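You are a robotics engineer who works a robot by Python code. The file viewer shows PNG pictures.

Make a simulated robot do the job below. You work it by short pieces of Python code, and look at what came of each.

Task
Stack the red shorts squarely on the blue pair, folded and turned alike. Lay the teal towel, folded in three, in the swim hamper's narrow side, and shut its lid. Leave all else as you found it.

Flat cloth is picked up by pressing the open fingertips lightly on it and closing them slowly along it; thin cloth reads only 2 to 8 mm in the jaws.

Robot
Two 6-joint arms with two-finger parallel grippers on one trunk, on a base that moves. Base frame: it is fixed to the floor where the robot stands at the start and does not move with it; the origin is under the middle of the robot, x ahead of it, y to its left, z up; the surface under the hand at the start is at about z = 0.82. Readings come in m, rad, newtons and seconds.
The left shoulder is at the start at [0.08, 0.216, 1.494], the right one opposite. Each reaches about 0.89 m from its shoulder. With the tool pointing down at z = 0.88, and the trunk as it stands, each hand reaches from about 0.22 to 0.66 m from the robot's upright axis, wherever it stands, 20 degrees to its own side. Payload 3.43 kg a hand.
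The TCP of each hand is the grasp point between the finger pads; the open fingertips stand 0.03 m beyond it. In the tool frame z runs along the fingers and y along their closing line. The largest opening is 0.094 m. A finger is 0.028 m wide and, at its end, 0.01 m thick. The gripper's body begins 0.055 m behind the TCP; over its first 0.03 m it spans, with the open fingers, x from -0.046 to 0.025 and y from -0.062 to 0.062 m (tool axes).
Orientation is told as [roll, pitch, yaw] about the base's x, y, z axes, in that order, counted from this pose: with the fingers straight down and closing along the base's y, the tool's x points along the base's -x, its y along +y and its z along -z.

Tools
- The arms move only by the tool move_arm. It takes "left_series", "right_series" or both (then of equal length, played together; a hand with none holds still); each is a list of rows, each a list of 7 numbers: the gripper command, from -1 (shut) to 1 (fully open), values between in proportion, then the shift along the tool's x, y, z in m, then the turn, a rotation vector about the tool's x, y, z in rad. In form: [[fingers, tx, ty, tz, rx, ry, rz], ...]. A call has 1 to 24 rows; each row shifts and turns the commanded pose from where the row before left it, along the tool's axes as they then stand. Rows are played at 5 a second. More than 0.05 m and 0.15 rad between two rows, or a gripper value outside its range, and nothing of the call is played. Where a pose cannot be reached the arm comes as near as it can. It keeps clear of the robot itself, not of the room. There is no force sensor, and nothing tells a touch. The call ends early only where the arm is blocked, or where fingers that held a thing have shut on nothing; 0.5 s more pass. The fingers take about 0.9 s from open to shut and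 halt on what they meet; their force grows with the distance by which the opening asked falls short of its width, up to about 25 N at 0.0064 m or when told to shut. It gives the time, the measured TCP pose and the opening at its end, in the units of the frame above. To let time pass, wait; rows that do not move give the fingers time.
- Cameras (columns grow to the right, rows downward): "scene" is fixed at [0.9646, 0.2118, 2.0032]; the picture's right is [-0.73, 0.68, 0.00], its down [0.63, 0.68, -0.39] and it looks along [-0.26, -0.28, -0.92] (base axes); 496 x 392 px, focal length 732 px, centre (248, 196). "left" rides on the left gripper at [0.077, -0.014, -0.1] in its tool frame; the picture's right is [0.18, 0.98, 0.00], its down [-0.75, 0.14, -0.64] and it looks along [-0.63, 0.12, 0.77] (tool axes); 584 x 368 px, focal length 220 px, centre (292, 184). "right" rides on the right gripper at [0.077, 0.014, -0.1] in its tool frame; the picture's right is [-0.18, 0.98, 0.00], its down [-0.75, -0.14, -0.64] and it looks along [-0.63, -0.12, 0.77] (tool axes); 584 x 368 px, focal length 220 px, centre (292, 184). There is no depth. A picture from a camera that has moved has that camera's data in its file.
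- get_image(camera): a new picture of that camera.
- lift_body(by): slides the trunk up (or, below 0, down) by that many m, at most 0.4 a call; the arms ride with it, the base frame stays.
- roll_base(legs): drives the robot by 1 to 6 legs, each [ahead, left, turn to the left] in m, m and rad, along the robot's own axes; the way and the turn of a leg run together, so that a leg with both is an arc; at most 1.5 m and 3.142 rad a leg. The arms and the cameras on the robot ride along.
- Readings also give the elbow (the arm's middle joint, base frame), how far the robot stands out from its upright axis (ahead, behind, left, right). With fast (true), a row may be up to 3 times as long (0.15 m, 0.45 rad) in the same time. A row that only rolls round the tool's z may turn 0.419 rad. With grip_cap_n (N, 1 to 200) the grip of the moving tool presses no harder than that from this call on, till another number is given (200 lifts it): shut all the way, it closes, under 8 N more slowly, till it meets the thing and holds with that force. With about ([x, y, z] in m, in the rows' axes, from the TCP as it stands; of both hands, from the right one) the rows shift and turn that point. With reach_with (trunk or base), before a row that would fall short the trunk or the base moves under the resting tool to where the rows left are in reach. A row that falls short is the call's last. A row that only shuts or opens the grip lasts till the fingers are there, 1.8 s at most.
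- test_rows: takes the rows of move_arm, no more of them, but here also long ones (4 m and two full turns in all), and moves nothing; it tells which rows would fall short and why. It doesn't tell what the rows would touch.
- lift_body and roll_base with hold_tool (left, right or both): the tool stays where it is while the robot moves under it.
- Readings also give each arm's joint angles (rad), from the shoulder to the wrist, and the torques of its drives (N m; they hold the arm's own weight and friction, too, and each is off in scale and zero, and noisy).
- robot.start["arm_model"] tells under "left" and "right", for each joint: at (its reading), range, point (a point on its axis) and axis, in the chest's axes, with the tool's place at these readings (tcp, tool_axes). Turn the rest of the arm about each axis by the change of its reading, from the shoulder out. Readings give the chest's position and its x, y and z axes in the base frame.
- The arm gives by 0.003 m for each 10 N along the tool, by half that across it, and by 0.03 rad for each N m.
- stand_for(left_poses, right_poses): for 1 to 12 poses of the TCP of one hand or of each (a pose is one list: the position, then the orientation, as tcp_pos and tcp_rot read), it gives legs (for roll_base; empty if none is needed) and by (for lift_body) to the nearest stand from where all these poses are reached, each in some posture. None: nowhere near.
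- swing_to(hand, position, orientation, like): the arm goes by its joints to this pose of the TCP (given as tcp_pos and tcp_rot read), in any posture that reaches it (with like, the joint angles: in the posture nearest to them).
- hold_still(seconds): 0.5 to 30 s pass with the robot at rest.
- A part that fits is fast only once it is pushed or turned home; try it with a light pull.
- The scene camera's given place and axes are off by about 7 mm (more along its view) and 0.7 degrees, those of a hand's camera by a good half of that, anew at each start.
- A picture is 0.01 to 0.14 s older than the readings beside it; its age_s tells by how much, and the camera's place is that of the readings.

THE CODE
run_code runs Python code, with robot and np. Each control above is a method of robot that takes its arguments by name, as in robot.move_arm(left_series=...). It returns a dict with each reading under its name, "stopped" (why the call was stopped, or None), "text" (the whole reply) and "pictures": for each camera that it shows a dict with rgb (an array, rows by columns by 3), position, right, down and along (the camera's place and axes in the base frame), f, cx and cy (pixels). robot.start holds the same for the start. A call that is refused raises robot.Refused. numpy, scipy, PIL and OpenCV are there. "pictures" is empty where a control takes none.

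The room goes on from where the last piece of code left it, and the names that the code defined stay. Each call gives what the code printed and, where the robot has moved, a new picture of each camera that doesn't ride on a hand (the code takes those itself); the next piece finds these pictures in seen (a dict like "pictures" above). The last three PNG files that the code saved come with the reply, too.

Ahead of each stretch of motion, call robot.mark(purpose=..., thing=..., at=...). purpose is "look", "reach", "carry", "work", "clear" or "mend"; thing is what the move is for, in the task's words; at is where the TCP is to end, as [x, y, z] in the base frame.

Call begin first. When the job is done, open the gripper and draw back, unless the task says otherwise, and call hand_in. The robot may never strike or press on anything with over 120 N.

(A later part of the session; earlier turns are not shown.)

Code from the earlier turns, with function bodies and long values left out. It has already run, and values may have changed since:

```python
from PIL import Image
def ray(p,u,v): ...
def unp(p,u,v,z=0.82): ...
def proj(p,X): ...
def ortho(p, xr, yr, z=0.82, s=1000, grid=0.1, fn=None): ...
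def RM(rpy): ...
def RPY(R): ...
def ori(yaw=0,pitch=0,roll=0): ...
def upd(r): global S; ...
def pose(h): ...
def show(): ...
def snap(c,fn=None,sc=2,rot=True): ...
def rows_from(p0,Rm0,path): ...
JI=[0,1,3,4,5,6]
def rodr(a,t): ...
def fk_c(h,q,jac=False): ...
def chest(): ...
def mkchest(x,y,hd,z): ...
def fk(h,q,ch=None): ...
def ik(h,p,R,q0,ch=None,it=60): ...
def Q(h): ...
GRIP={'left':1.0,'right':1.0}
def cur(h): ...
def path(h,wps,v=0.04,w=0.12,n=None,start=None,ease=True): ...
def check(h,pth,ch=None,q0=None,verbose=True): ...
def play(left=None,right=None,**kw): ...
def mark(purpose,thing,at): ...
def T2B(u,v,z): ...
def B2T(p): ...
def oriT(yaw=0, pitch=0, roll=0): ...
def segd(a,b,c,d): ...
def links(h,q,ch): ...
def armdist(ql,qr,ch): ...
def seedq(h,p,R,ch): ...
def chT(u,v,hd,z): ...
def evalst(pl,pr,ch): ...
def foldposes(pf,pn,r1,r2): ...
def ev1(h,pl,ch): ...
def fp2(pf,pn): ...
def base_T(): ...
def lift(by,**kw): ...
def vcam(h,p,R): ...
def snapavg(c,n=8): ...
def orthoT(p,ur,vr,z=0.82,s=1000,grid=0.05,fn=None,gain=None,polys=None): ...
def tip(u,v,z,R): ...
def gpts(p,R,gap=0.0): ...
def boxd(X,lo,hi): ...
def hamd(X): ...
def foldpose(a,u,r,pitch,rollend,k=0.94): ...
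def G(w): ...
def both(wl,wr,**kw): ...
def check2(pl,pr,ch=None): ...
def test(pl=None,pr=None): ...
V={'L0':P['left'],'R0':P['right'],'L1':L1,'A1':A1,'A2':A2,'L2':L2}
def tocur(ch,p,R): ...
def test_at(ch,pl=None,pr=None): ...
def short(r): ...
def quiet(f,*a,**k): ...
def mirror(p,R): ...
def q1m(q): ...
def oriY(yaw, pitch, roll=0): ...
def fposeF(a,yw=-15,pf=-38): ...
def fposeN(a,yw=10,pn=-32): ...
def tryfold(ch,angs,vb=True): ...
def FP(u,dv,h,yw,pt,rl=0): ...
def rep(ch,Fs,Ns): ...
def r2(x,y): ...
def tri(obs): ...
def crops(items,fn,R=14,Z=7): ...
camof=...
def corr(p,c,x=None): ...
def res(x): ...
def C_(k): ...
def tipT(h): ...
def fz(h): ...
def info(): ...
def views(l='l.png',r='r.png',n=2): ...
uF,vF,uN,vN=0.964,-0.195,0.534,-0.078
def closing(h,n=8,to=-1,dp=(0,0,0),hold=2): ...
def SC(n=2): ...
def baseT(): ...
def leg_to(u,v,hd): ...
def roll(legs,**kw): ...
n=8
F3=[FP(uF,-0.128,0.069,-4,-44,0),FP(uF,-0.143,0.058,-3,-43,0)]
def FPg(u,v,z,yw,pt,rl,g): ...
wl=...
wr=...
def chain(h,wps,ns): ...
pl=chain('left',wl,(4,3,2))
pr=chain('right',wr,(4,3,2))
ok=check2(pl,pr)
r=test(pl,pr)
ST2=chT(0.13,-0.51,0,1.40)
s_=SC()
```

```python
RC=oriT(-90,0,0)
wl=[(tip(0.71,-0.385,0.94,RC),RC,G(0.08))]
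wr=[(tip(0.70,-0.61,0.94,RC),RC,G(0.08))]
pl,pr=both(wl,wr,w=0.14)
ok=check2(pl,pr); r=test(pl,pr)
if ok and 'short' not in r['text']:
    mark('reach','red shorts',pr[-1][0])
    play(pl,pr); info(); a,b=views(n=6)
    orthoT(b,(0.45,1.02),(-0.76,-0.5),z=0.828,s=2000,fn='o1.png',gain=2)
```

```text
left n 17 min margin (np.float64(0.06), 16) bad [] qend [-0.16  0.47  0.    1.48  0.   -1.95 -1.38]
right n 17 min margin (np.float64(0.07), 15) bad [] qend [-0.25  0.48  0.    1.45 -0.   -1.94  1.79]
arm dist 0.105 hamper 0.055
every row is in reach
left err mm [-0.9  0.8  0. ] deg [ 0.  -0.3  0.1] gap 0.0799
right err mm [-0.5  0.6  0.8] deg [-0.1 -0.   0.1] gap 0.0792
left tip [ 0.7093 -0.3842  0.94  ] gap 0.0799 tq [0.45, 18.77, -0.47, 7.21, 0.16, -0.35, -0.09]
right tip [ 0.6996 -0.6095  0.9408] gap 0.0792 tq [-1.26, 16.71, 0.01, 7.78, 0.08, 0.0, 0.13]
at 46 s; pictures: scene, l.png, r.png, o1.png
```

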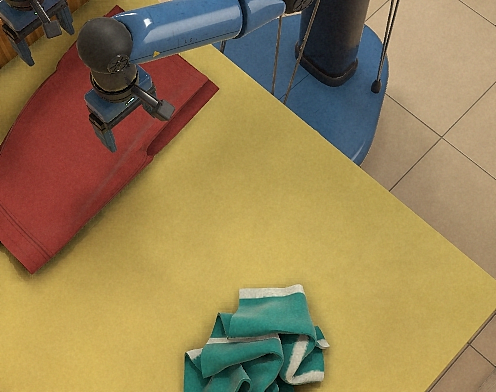

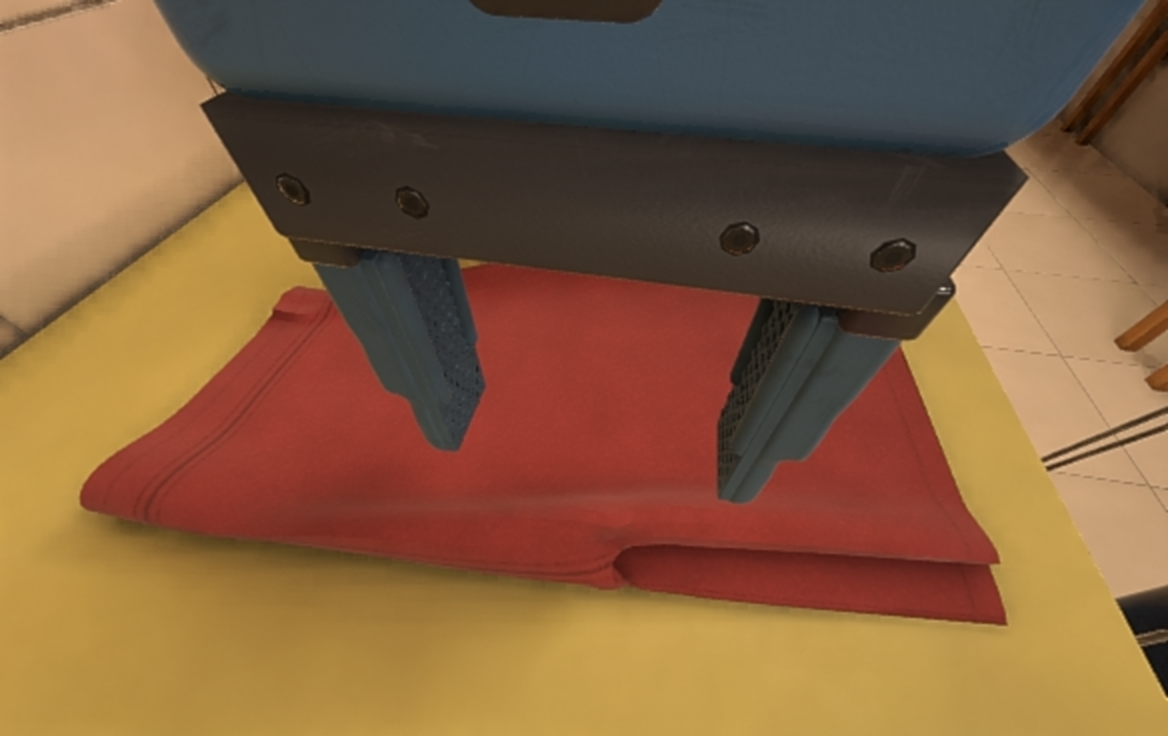

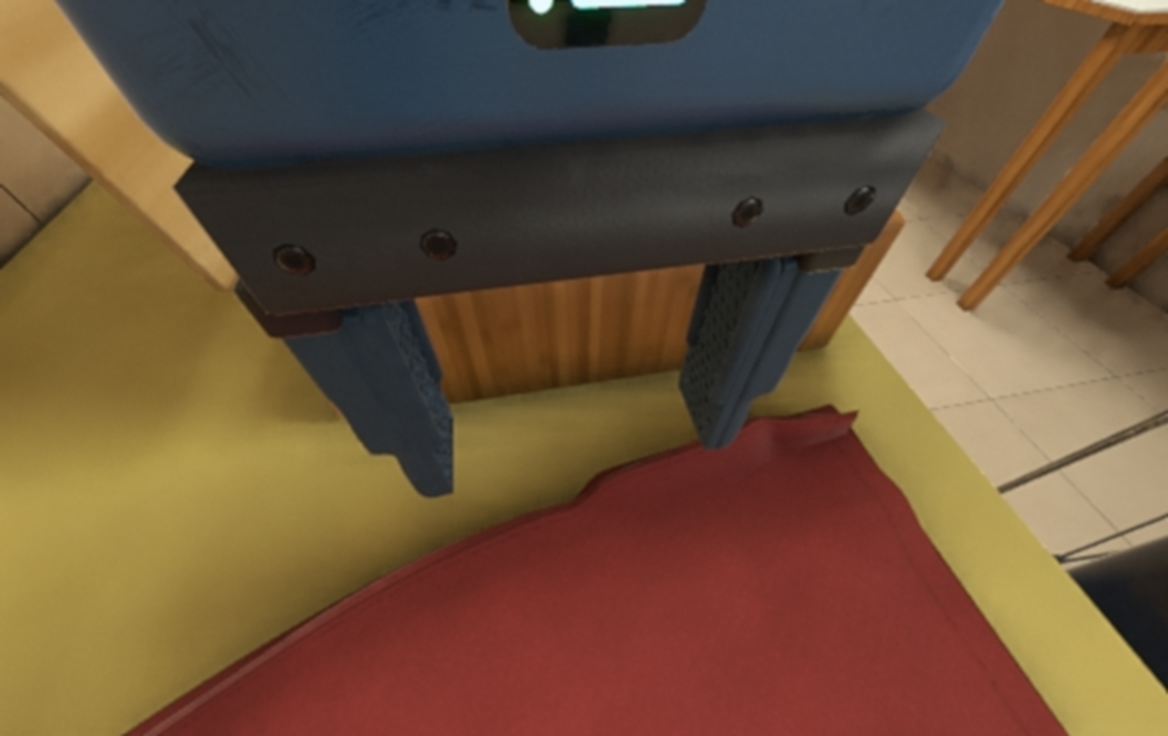

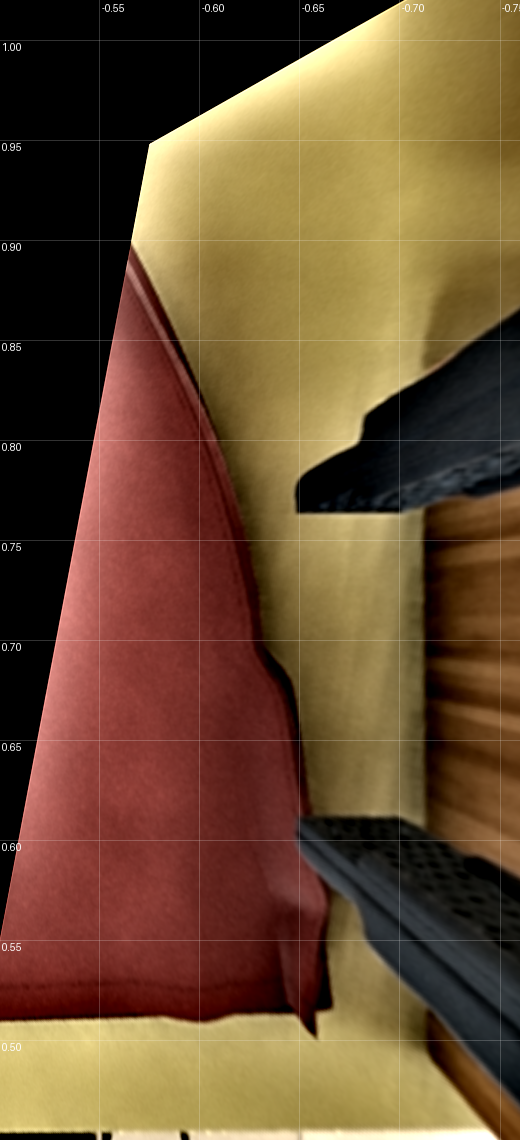

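```python
orthoT(C_('L2'),(0.46,0.88),(-1.14,-0.68),z=0.838,s=2200,fn='o2.png',gain=2)
uL,vL,uR,vR=0.709,-0.401,0.713,-0.607
RC=oriT(-89,0,0)
pl,pr=both([(tip(uL,vL,0.85,RC),RC,G(0.064)),(tip(uL,vL,0.8245,RC),RC,None)],[(tip(uR,vR,0.85,RC),RC,G(0.064)),(tip(uR,vR,0.8245,RC),RC,None)],v=0.02)
ok=check2(pl,pr)
if ok:
    mark('reach','red shorts',pr[-1][0])
    play(pl,pr); info(); a,b=views()
```

```text
left n 7 min margin (np.float64(0.09), 0) bad [] qend [-0.19  0.45  0.    1.15  0.   -1.59 -1.33]
right n 7 min margin (np.float64(0.11), 0) bad [] qend [-0.25  0.5   0.    1.05  0.   -1.56  1.77]
arm dist 0.086 hamper 0.056
left err mm [-1.2  0.6  2. ] deg [-0.1 -0.   0.1] gap 0.0617
right err mm [-0.8  1.   1.2] deg [-0.2 -0.1  0.1] gap 0.064
left tip [ 0.7079 -0.4004  0.8265] gap 0.0617 tq [0.41, 15.87, -0.53, 6.42, 0.03, -0.19, -0.18]
right tip [ 0.7123 -0.6061  0.8257] gap 0.064 tq [-0.86, 17.13, 0.16, 7.0, 0.1, -0.08, 0.12]
at 48 s; pictures: scene, o2.png, l.png, r.png
```

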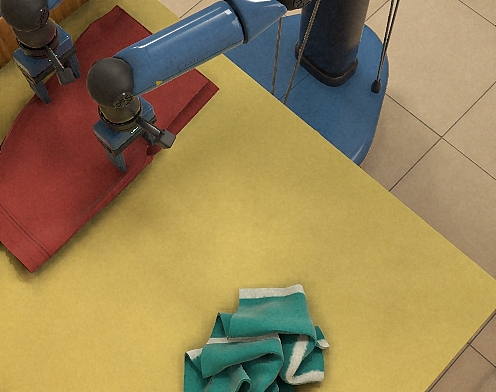

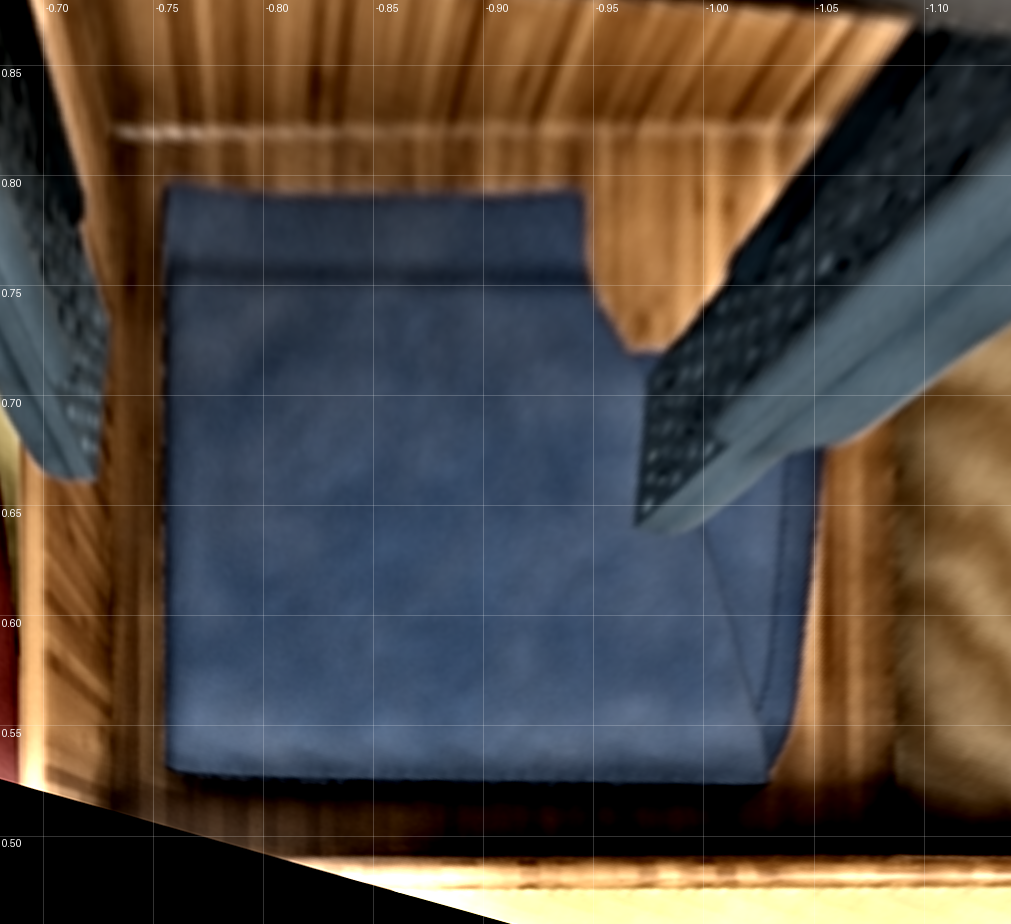

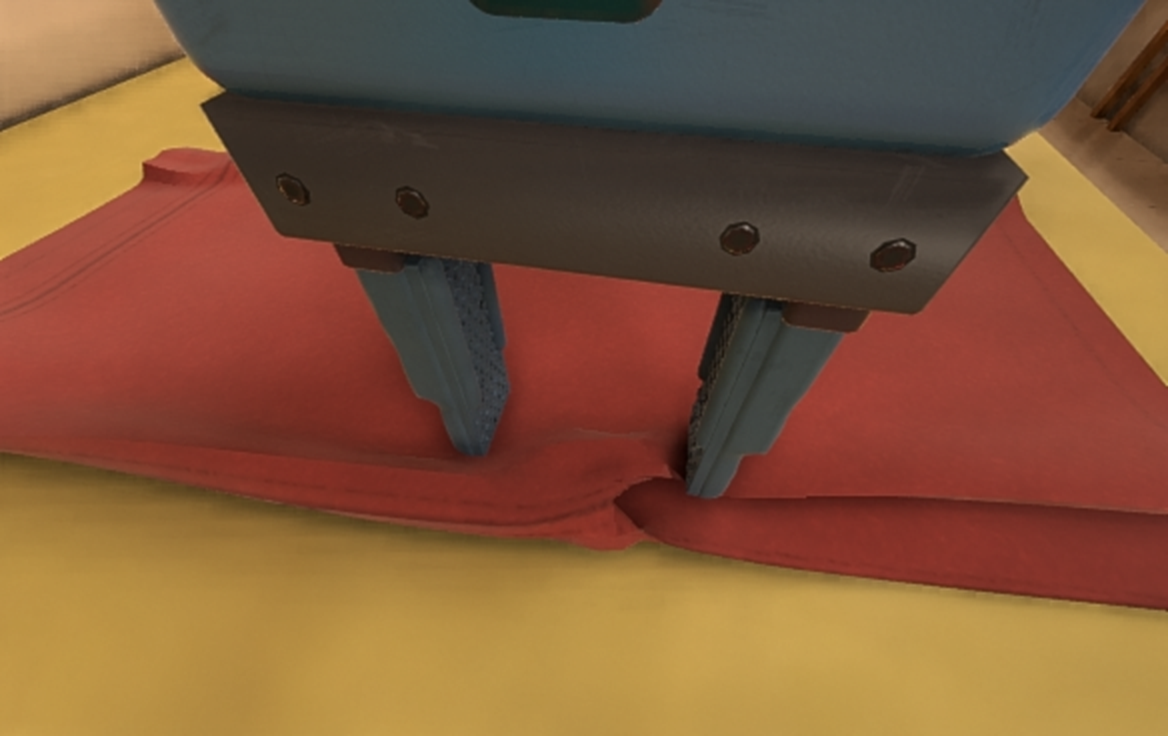

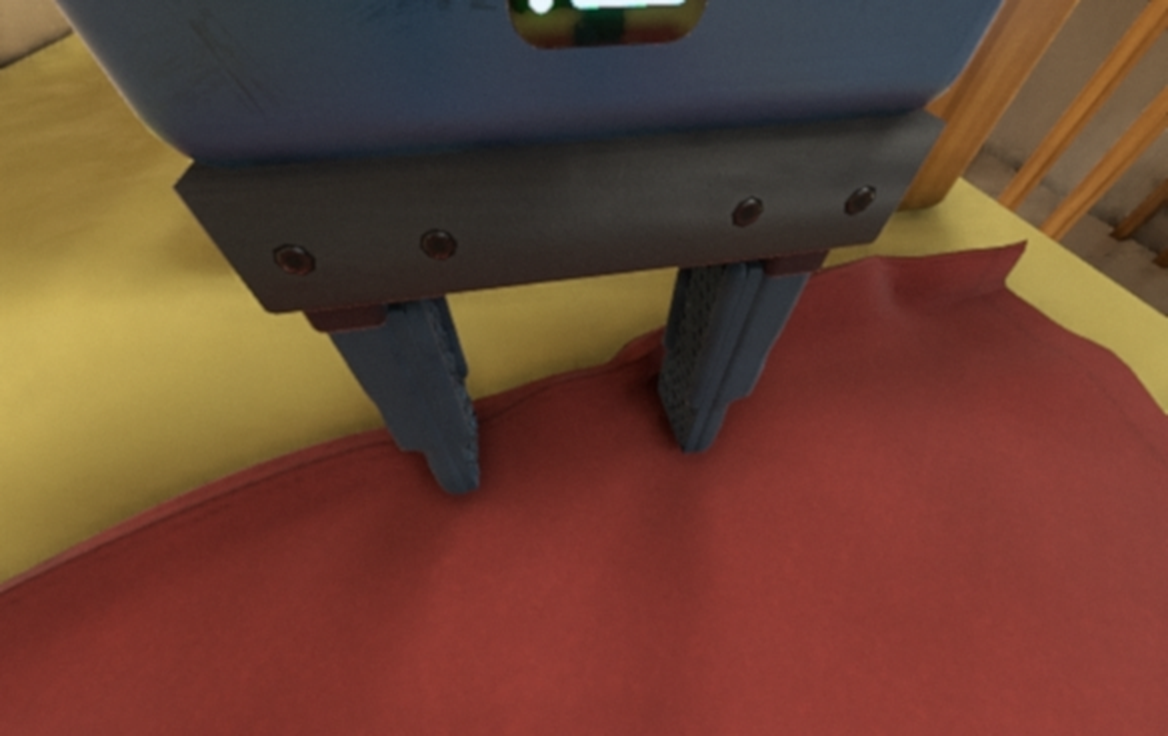

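```python
def press_close(h,dz,n=8):
    p,R=cur(h); g0=GRIP[h]; p=p+[0,0,dz]
    return [(p,R,g0)]+[(p,R,g0+(-1-g0)*(i+1)/n) for i in range(n)]+[(p,R,-1)]
mark('reach','red shorts',cur('right')[0])
play(press_close('left',-0.001),press_close('right',-0.0018)); info(); a,b=views()
s_=SC(); orthoT(s_,(0.42,1.05),(-0.8,-0.1),z=0.826,s=1400,fn='o1.png')
```

```text
left err mm [0.  0.9 2.1] deg [-0.1 -0.3  0.2] gap 0.0083
right err mm [-0.7  1.   2.5] deg [-0.1 -0.5  0.1] gap 0.0086
left tip [ 0.7092 -0.4002  0.8256] gap 0.0083 tq [1.22, 15.24, -0.6, 6.13, -0.19, -0.4, -0.19]
right tip [ 0.7127 -0.6061  0.8252] gap 0.0086 tq [-0.65, 15.06, -0.16, 6.66, -0.17, -0.33, 0.18]
at 53 s; pictures: scene, l.png, r.png, o1.png
```

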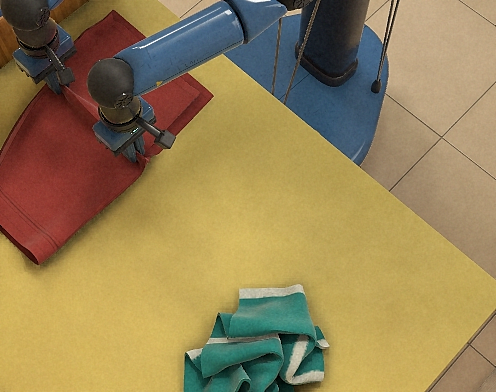

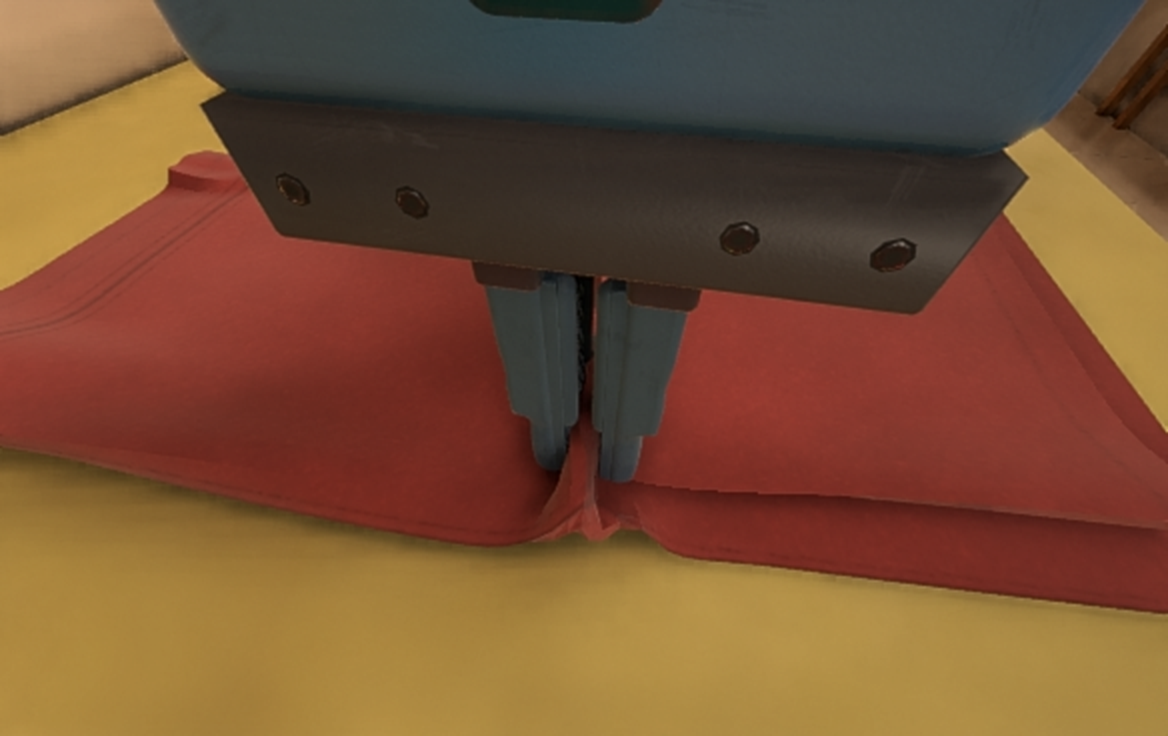

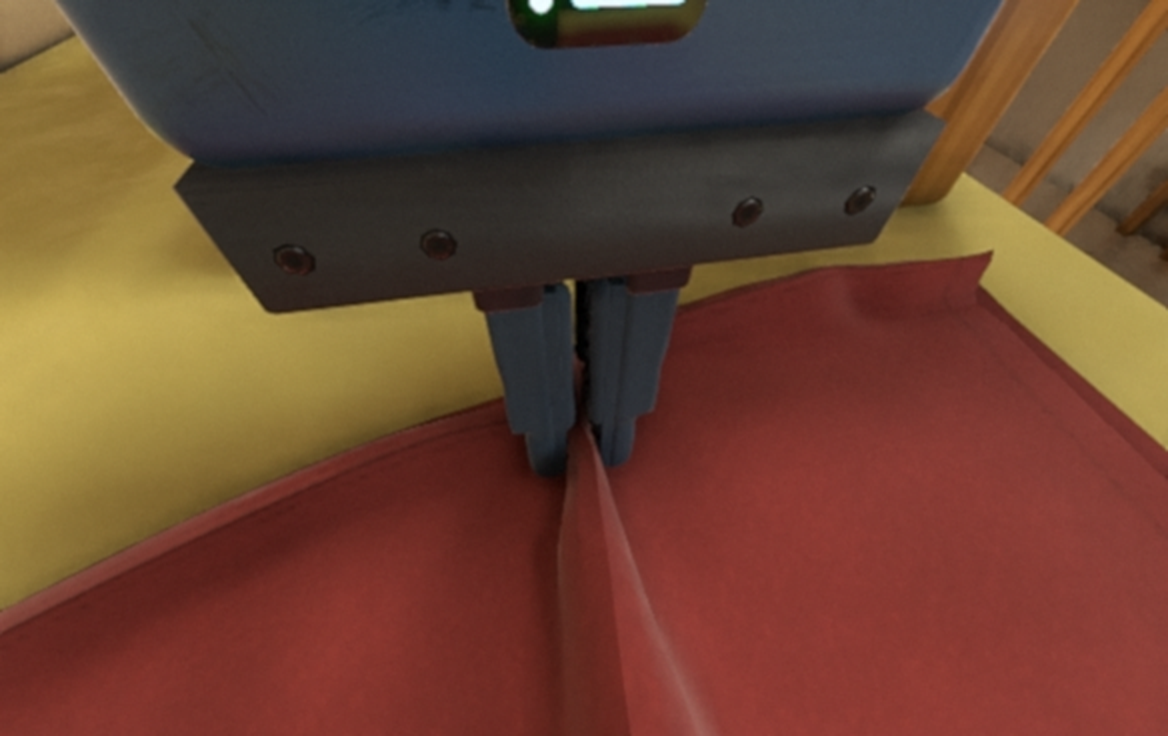

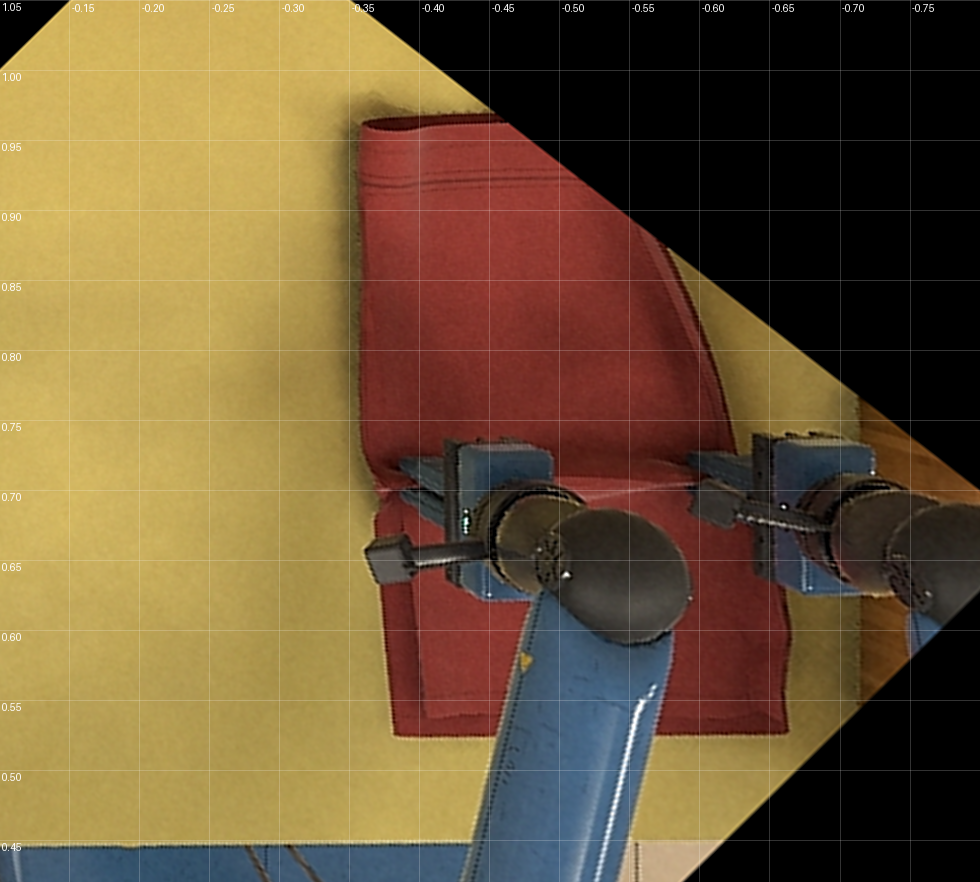

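```python
uL,vL,uR,vR=0.709,-0.4005,0.713,-0.6065
def CP(du,dv,z,pt,g=-1,yaw=0):
    R=oriT(-89+yaw,pt,0)
    c=np.array([(uL+uR)/2,(vL+vR)/2]); d=np.array([(uL-uR)/2,(vL-vR)/2]); a=np.radians(yaw); d=np.array([[np.cos(a),-np.sin(a)],[np.sin(a),np.cos(a)]])@d
    l=c+[du,dv]+d; r=c+[du,dv]-d
    return (tip(*l,z,R),R,g),(tip(*r,z,R),R,g)
W=[CP(0,0,0.87,0),CP(0.005,0,1.0,-18),CP(0.01,0,1.115,-38)]
pl,pr=both([w[0] for w in W],[w[1] for w in W],v=0.03)
ok=check2(pl,pr); r=test(pl,pr)
if ok and 'short' not in r['text']:
    mark('carry','red shorts',pr[-1][0]+[0,0,0.1])
    play(pl,pr); lift(0.10); info(); a,b=views()
    Image.fromarray(snap('scene')['rgb'][:260,:330]).resize((1155,910),Image.LANCZOS).save('c.png')
```

```text
left n 11 min margin (np.float64(0.14), 6) bad [] qend [-0.27  0.34  0.    2.15 -0.19 -1.84 -1.37]
right n 11 min margin (np.float64(0.16), 6) bad [] qend [-0.32  0.37  0.    2.09 -0.19 -1.82  1.74]
arm dist 0.086 hamper 0.061
every row is in reach
left err mm [-0.9  1.2 -0.1] deg [-0.1  0.   0. ] gap 0.0076
right err mm [-1.2  2.1  0.7] deg [-0.2 -0.1  0.1] gap 0.0079
chest [0.1558, -0.496, 1.4998] None
left tip [ 0.7187 -0.3992  1.2143] gap 0.0076 tq [0.56, 16.13, -0.67, 6.67, -0.41, 0.5, -0.19]
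right tip [ 0.7217 -0.6049  1.2148] gap 0.0079 tq [-0.66, 15.7, 0.14, 7.2, -0.5, 0.94, 0.1]
at 58 s; pictures: scene, l.png, r.png, c.png
```

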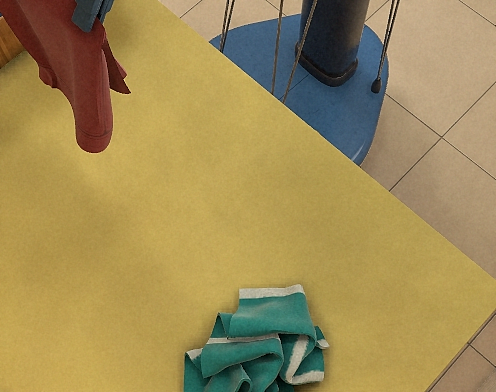

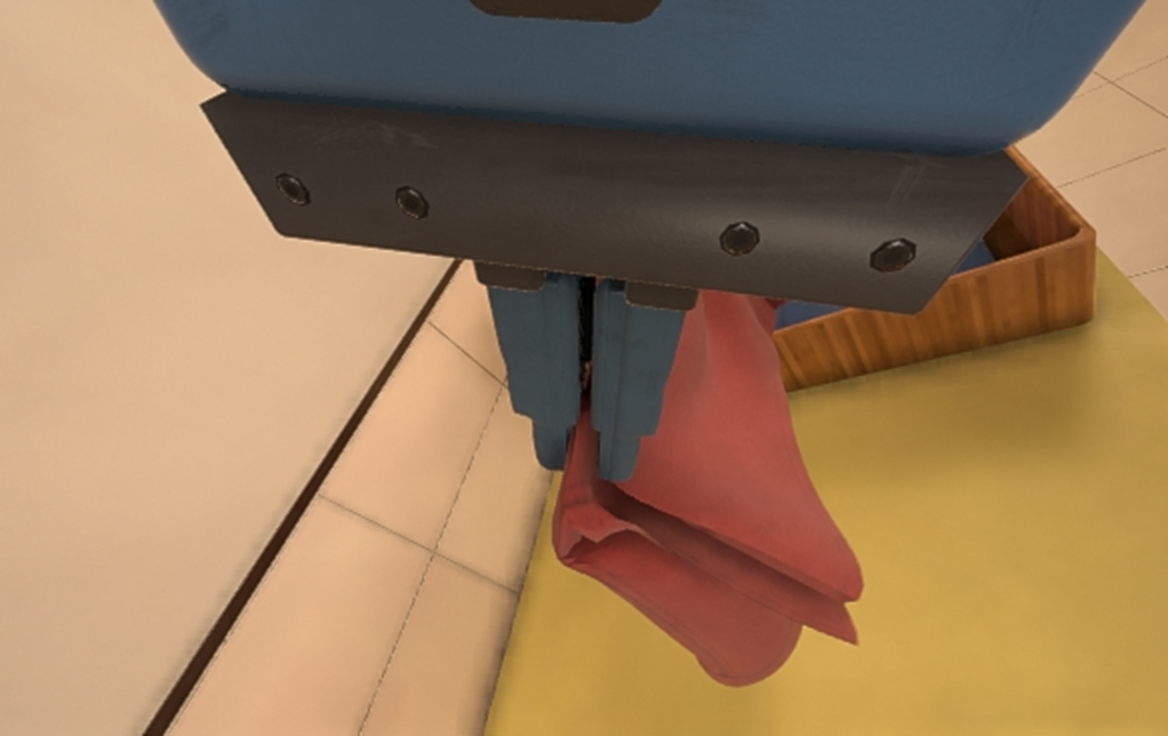

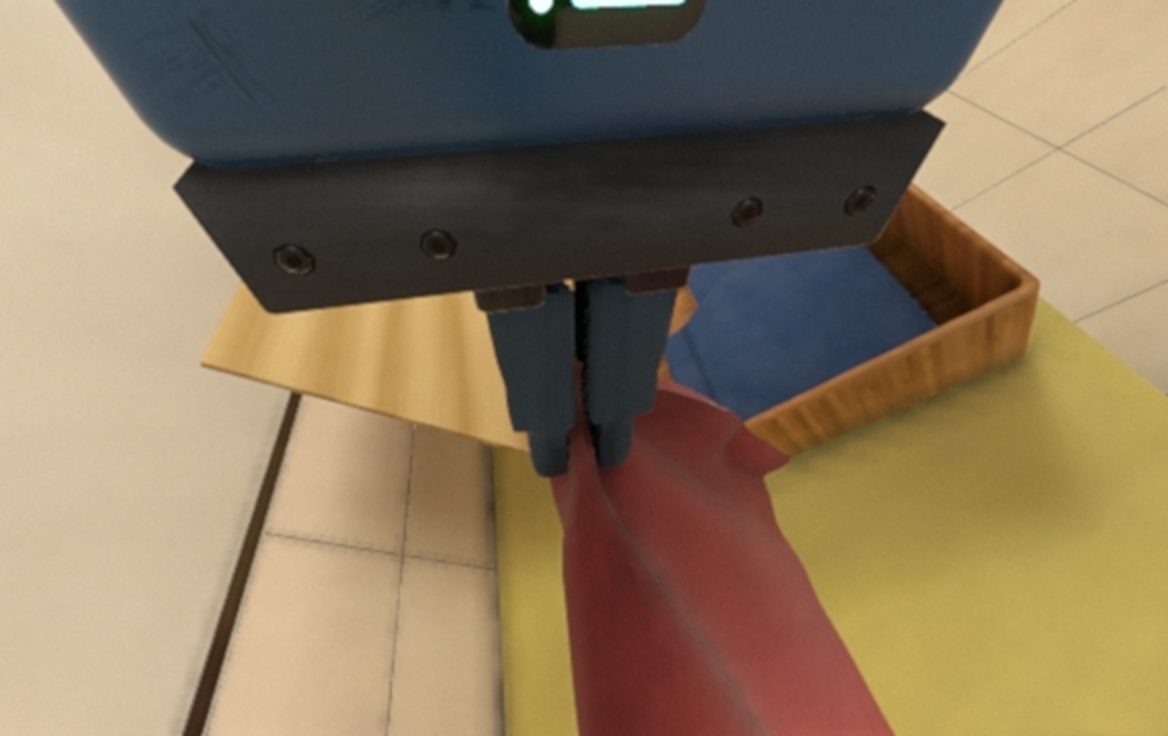

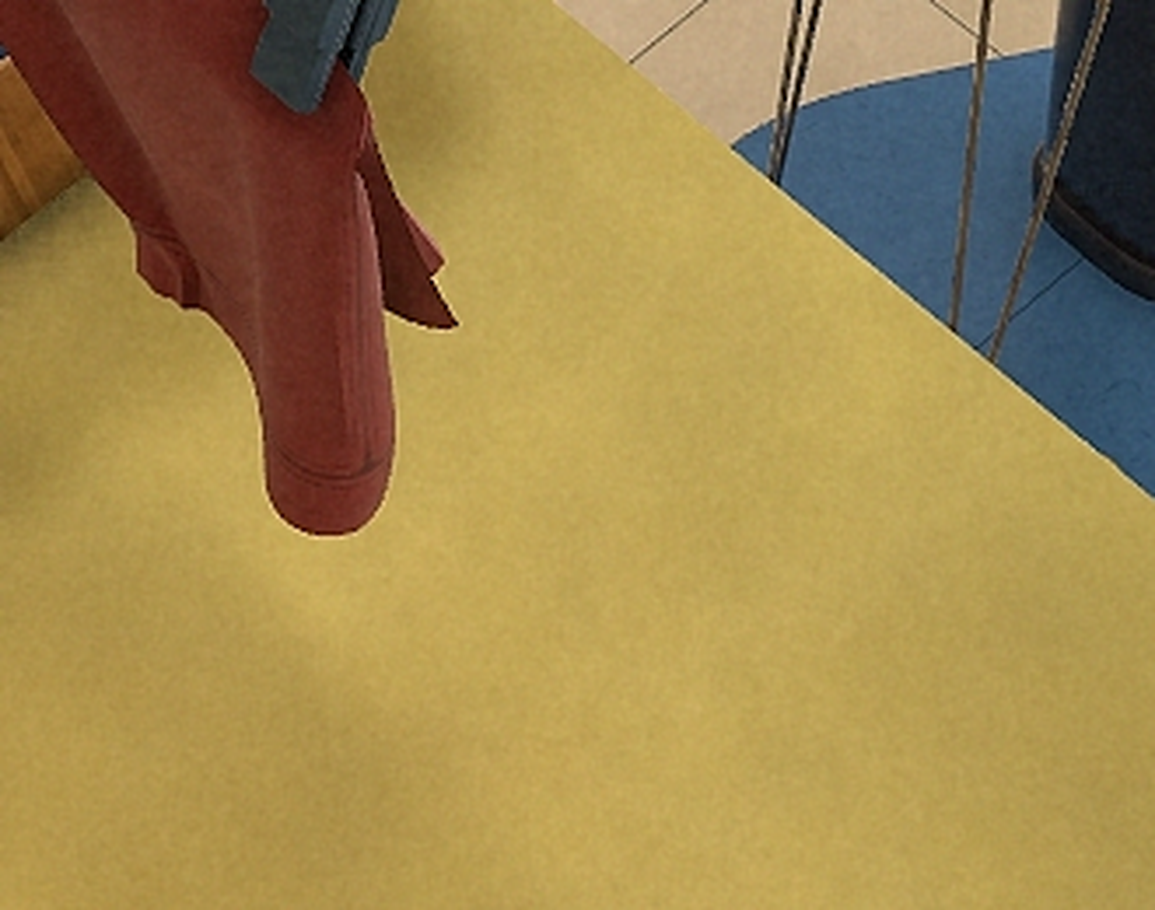

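```python
s_=SC()
print('waist loop',np.round(B2T(tri([(s_,(94,153)),(a,r2(735,686))])),3))
print('hem in (inner layer)',np.round(B2T(tri([(s_,(131,93)),(a,r2(857,643))])),3))
print('hem in (outer layer)',np.round(B2T(tri([(s_,(127,75)),(a,r2(862,597))])),3))
print('waist side ray',[np.round(B2T(unp(s_,45,84,z)),3) for z in (0.95,0.97)])
V['B1']=snapavg('right',2);camof['B1']='right'
print('lid top left', [np.round(B2T(unp(b,*r2(202,364),z)),3) for z in (1.25,1.265,1.28)])
print('lid top right',np.round(B2T(tri([(C_('L1'),r2(592,277)),(C_('A2'),r2(52,304))])),3))
print('lid bottom right',np.round(B2T(tri([(C_('L1'),r2(624,404)),(C_('A2'),r2(205,541))])),3))
print('ham FL top',np.round(B2T(tri([(b,r2(1038,280)),(a,r2(1096,232))])),3),np.round(B2T(unp(b,*r2(1038,280),0.924)),3),np.round(B2T(unp(b,*r2(1027,352),0.822)),3))
ST3=chT(0.128,-0.9,-1.5,1.5)
for du,z,pt_ in((0.01,1.215,-38),(0.07,1.14,-30),(0.0,1.05,-20),(-0.1,0.94,-5),(-0.16,0.865,-3)):
    l,r=CP(du,-0.39,z,pt_)
    for h,w in(('left',l),('right',r)):
        q,e,m=ik(h,w[0],w[1],Q(h),ST3); print(h,z,np.round(q[JI],2),round(e,3),round(m,2),round(hamd(gpts(w[0],w[1],0.008)),3))
```

```text
waist loop [ 0.782 -0.374  0.965]
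hem in (inner layer) [ 0.688 -0.385  1.028]
hem in (outer layer) [ 0.679 -0.399  1.053]
waist side ray [array([ 0.755, -0.544,  0.95 ]), array([ 0.759, -0.531,  0.97 ])]
lid top left [array([ 1.169, -0.908,  1.25 ]), array([ 1.06 , -0.828,  1.265]), array([ 0.951, -0.747,  1.28 ])]
lid top right [ 0.851 -1.267  1.252]
lid bottom right [ 0.845 -1.337  0.929]
ham FL top [ 0.484 -0.723  0.93 ] [ 0.481 -0.726  0.924] [ 0.486 -0.719  0.822]
left 1.215 [-0.25  0.33  2.16 -0.18 -1.84 -1.38] 0.0 0.16 0.092
right 1.215 [-0.34  0.37  2.09 -0.2  -1.82  1.75] 0.0 0.19 0.088
left 1.14 [-0.2   0.42  1.78 -0.11 -1.69 -1.37] 0.0 0.31 0.031
right 1.14 [-0.28  0.47  1.71 -0.13 -1.66  1.76] 0.0 0.34 0.027
left 1.05 [-0.22  0.26  1.78 -0.08 -1.7  -1.33] 0.0 0.3 0.085
right 1.05 [-0.3   0.31  1.71 -0.09 -1.68  1.8 ] 0.0 0.32 0.081
left 0.94 [-0.24  0.09  1.69 -0.02 -1.7  -1.29] 0.0 0.31 0.05
right 0.94 [-0.33  0.15  1.62 -0.03 -1.69  1.85] 0.0 0.32 0.085
left 0.865 [-0.29 -0.04  1.61 -0.02 -1.52 -1.24] 0.0 0.49 0.022
right 0.865 [-0.37  0.01  1.55 -0.02 -1.52  1.9 ] 0.0 0.49 0.022
at 59 s; pictures: none, as the robot has not moved
```

```python
u,v,hd=baseT()
mark('carry','red shorts',cur('right')[0]+T2B(0,-0.397,0))
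roll([leg_to(u,v-0.397,hd)]); info(); a,b=views()
```

```text
base T [ 0.127 -0.889 -1.985] None
left tip [ 0.7185 -0.7901  1.2144] gap 0.0076 tq [0.75, 15.33, -0.35, 6.33, -0.12, 0.61, -0.24]
right tip [ 0.7203 -0.9953  1.2154] gap 0.0079 tq [-0.58, 15.51, -0.07, 6.86, -0.6, 0.94, 0.18]
at 62 s; pictures: scene, l.png, r.png
```

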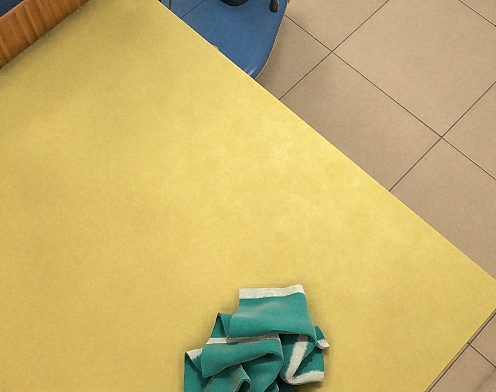

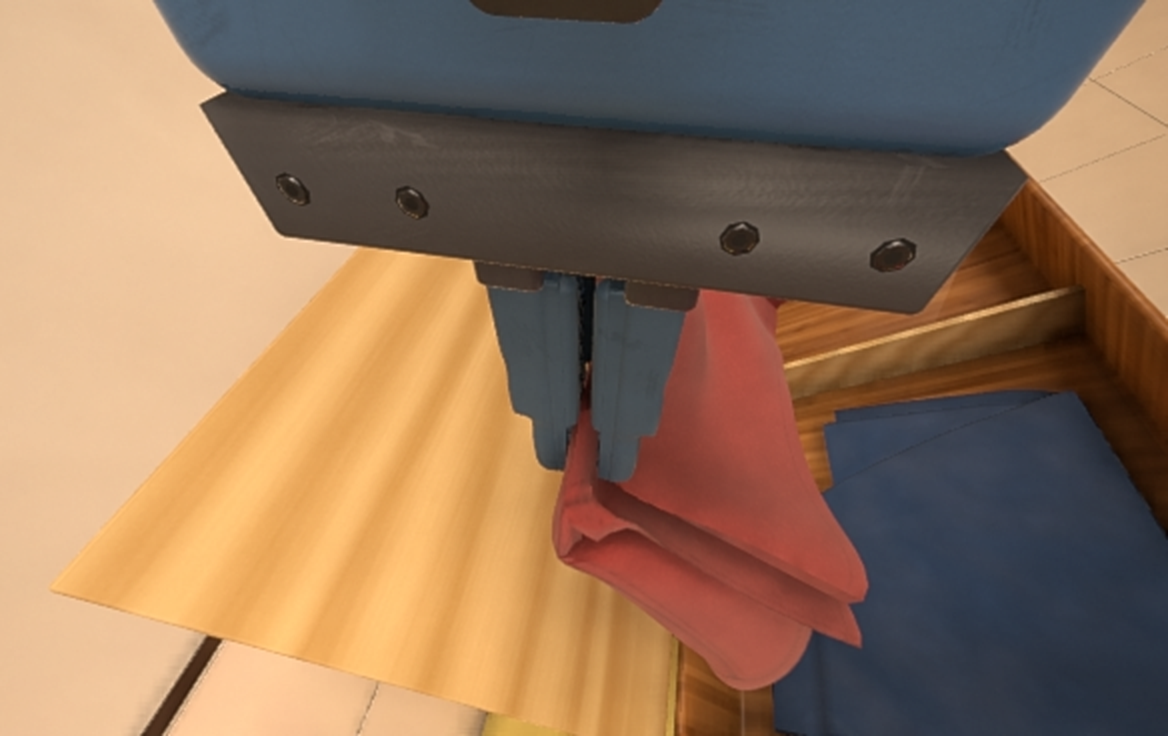

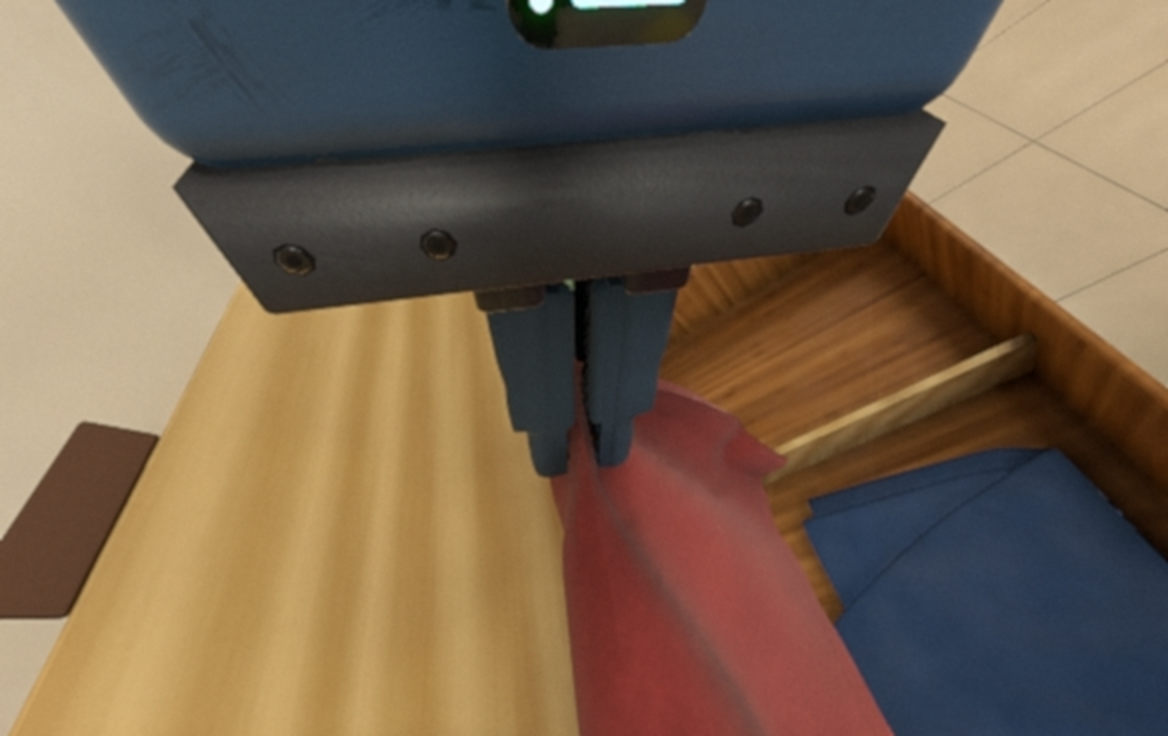

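```python
aB,bB=a,b
B1=C_('B1')
def pt3(name,obs): 
    X=tri(obs); print(name,np.round(B2T(X),4),'res',np.round([np.linalg.norm(proj(p,X)[0]-uv) for p,uv in obs],1)); return B2T(X)
pt3('blue fold R',[(a,r2(1075,392)),(b,r2(1057,449)),(C_('L2'),r2(878,567)),(C_('L1'),r2(756,557))])
pt3('blue hem outer',[(a,r2(836,410)),(b,r2(808,499)),(C_('L1'),r2(641,523))])
pt3('blue hem inner',[(a,r2(825,425)),(b,r2(804,521)),(C_('L1'),r2(627,528))])
pt3('divider front top',[(a,r2(1083,287)),(b,r2(1031,336)),(C_('L2'),r2(1053,558))])
pt3('divider front bot',[(a,r2(1083,333)),(b,r2(1033,372))])
pt3('lid TL',[(a,r2(52,590)),(B1,r2(202,364))])
for uv in [(85,422),(158,436),(68,616)]:
    d=ray(b,*r2(*uv)); o=B2T(b['position']); d=B2T(d)
    # lid plane through hinge and top-left corner
    h0=np.array([0.845,0,0.929]); t=B2T(tri([(a,r2(52,590)),(B1,r2(202,364))])); e=np.array([t[0]-h0[0],0,t[2]-h0[2]]); nrm=np.array([e[2],0,-e[0]])
    print('tab',np.round(o+d*((h0-o)@nrm)/(d@nrm),3))
orthoT(a,(0.46,0.88),(-1.14,-0.68),z=0.835,s=2000,fn='o1.png',gain=2)
orthoT(b,(0.46,0.88),(-1.4,-0.9),z=0.83,s=2000,fn='o2.png',gain=2)
```

```text
blue fold R [ 0.524  -1.0249  0.8408] res [1.3 0.5 1.2 0.5]
blue hem outer [ 0.7089 -1.0617  0.8292] res [0.7 0.5 0.4]
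blue hem inner [ 0.7236 -1.0432  0.8293] res [0.8 0.9 0.6]
divider front top [ 0.4948 -1.0955  0.8896] res [0.2 0.9 1.9]
divider front bot [ 0.4982 -1.0854  0.8412] res [0.5 0.4]
lid TL [ 0.9076 -0.7147  1.286 ] res [0.4 0.3]
tab [ 0.912 -1.063  1.313]
tab [ 0.908 -1.063  1.289]
tab [ 0.908 -0.984  1.288]
at 62 s; pictures: o1.png, o2.png
```

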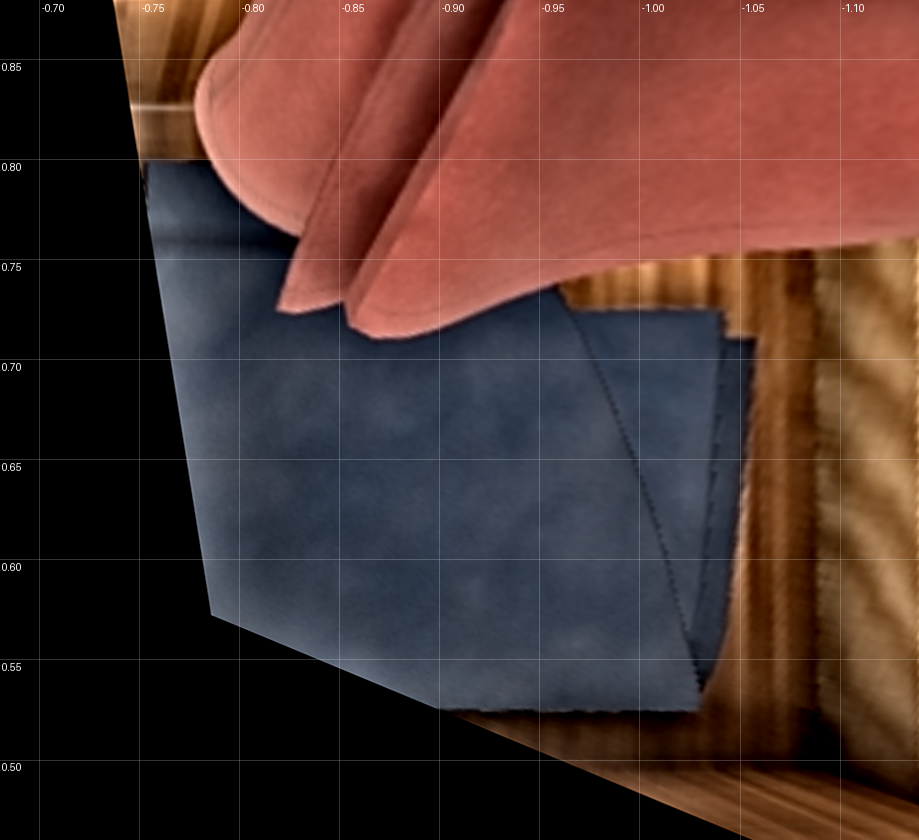

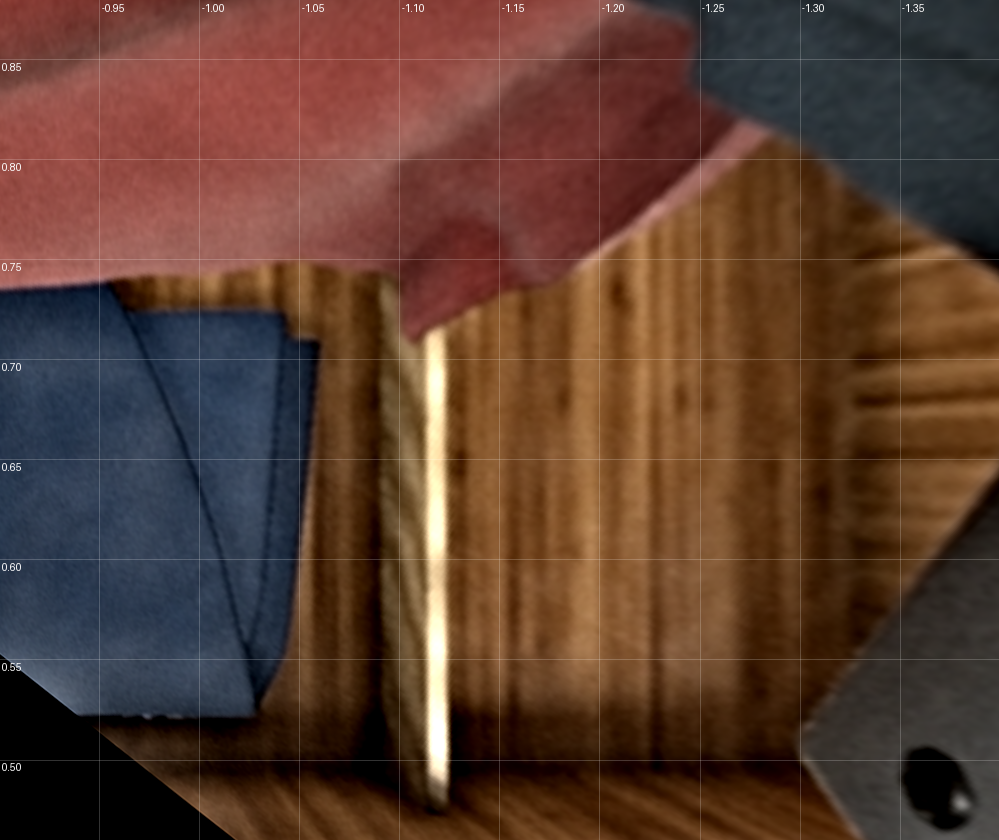

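```python
DV=-0.797-vL
def LP(u,z,pt,g=-1,dv=0): return CP(u-(uL+uR)/2,DV+dv,z,pt,g,yaw=-1.5)
W=[LP(0.742,1.165,-36),LP(0.775,1.115,-32),LP(0.772,1.08,-30),LP(0.735,1.035,-27),LP(0.705,1.005,-25)]
pl,pr=both([w[0] for w in W],[w[1] for w in W],v=0.02)
ok=check2(pl,pr); r=test(pl,pr)
if ok and 'short' not in r['text']:
    mark('carry','red shorts',LP(0.546,0.857,-5)[1][0])
    play(pl,pr); info(); a,b=views()
```

```text
left n 14 min margin (np.float64(0.19), 0) bad [] qend [-0.26  0.17  0.    1.73 -0.13 -1.49 -1.3 ]
right n 14 min margin (np.float64(0.21), 0) bad [] qend [-0.29  0.2   0.    1.7  -0.11 -1.47  1.82]
arm dist 0.085 hamper 0.038
every row is in reach
left err mm [-1.3 -2.3  1.2] deg [ 0.1 -0.2 -0.1] gap 0.0076
right err mm [-1.  -2.5  0.3] deg [ 0.2 -0.4  0.2] gap 0.0079
left tip [ 0.7043 -0.7992  1.0063] gap 0.0076 tq [0.47, 14.35, -0.58, 7.54, -0.41, 0.26, -0.19]
right tip [ 0.7033 -1.0053  1.0054] gap 0.0079 tq [-0.41, 13.81, 0.03, 8.07, -0.32, 0.5, 0.13]
at 67 s; pictures: scene, l.png, r.png
```

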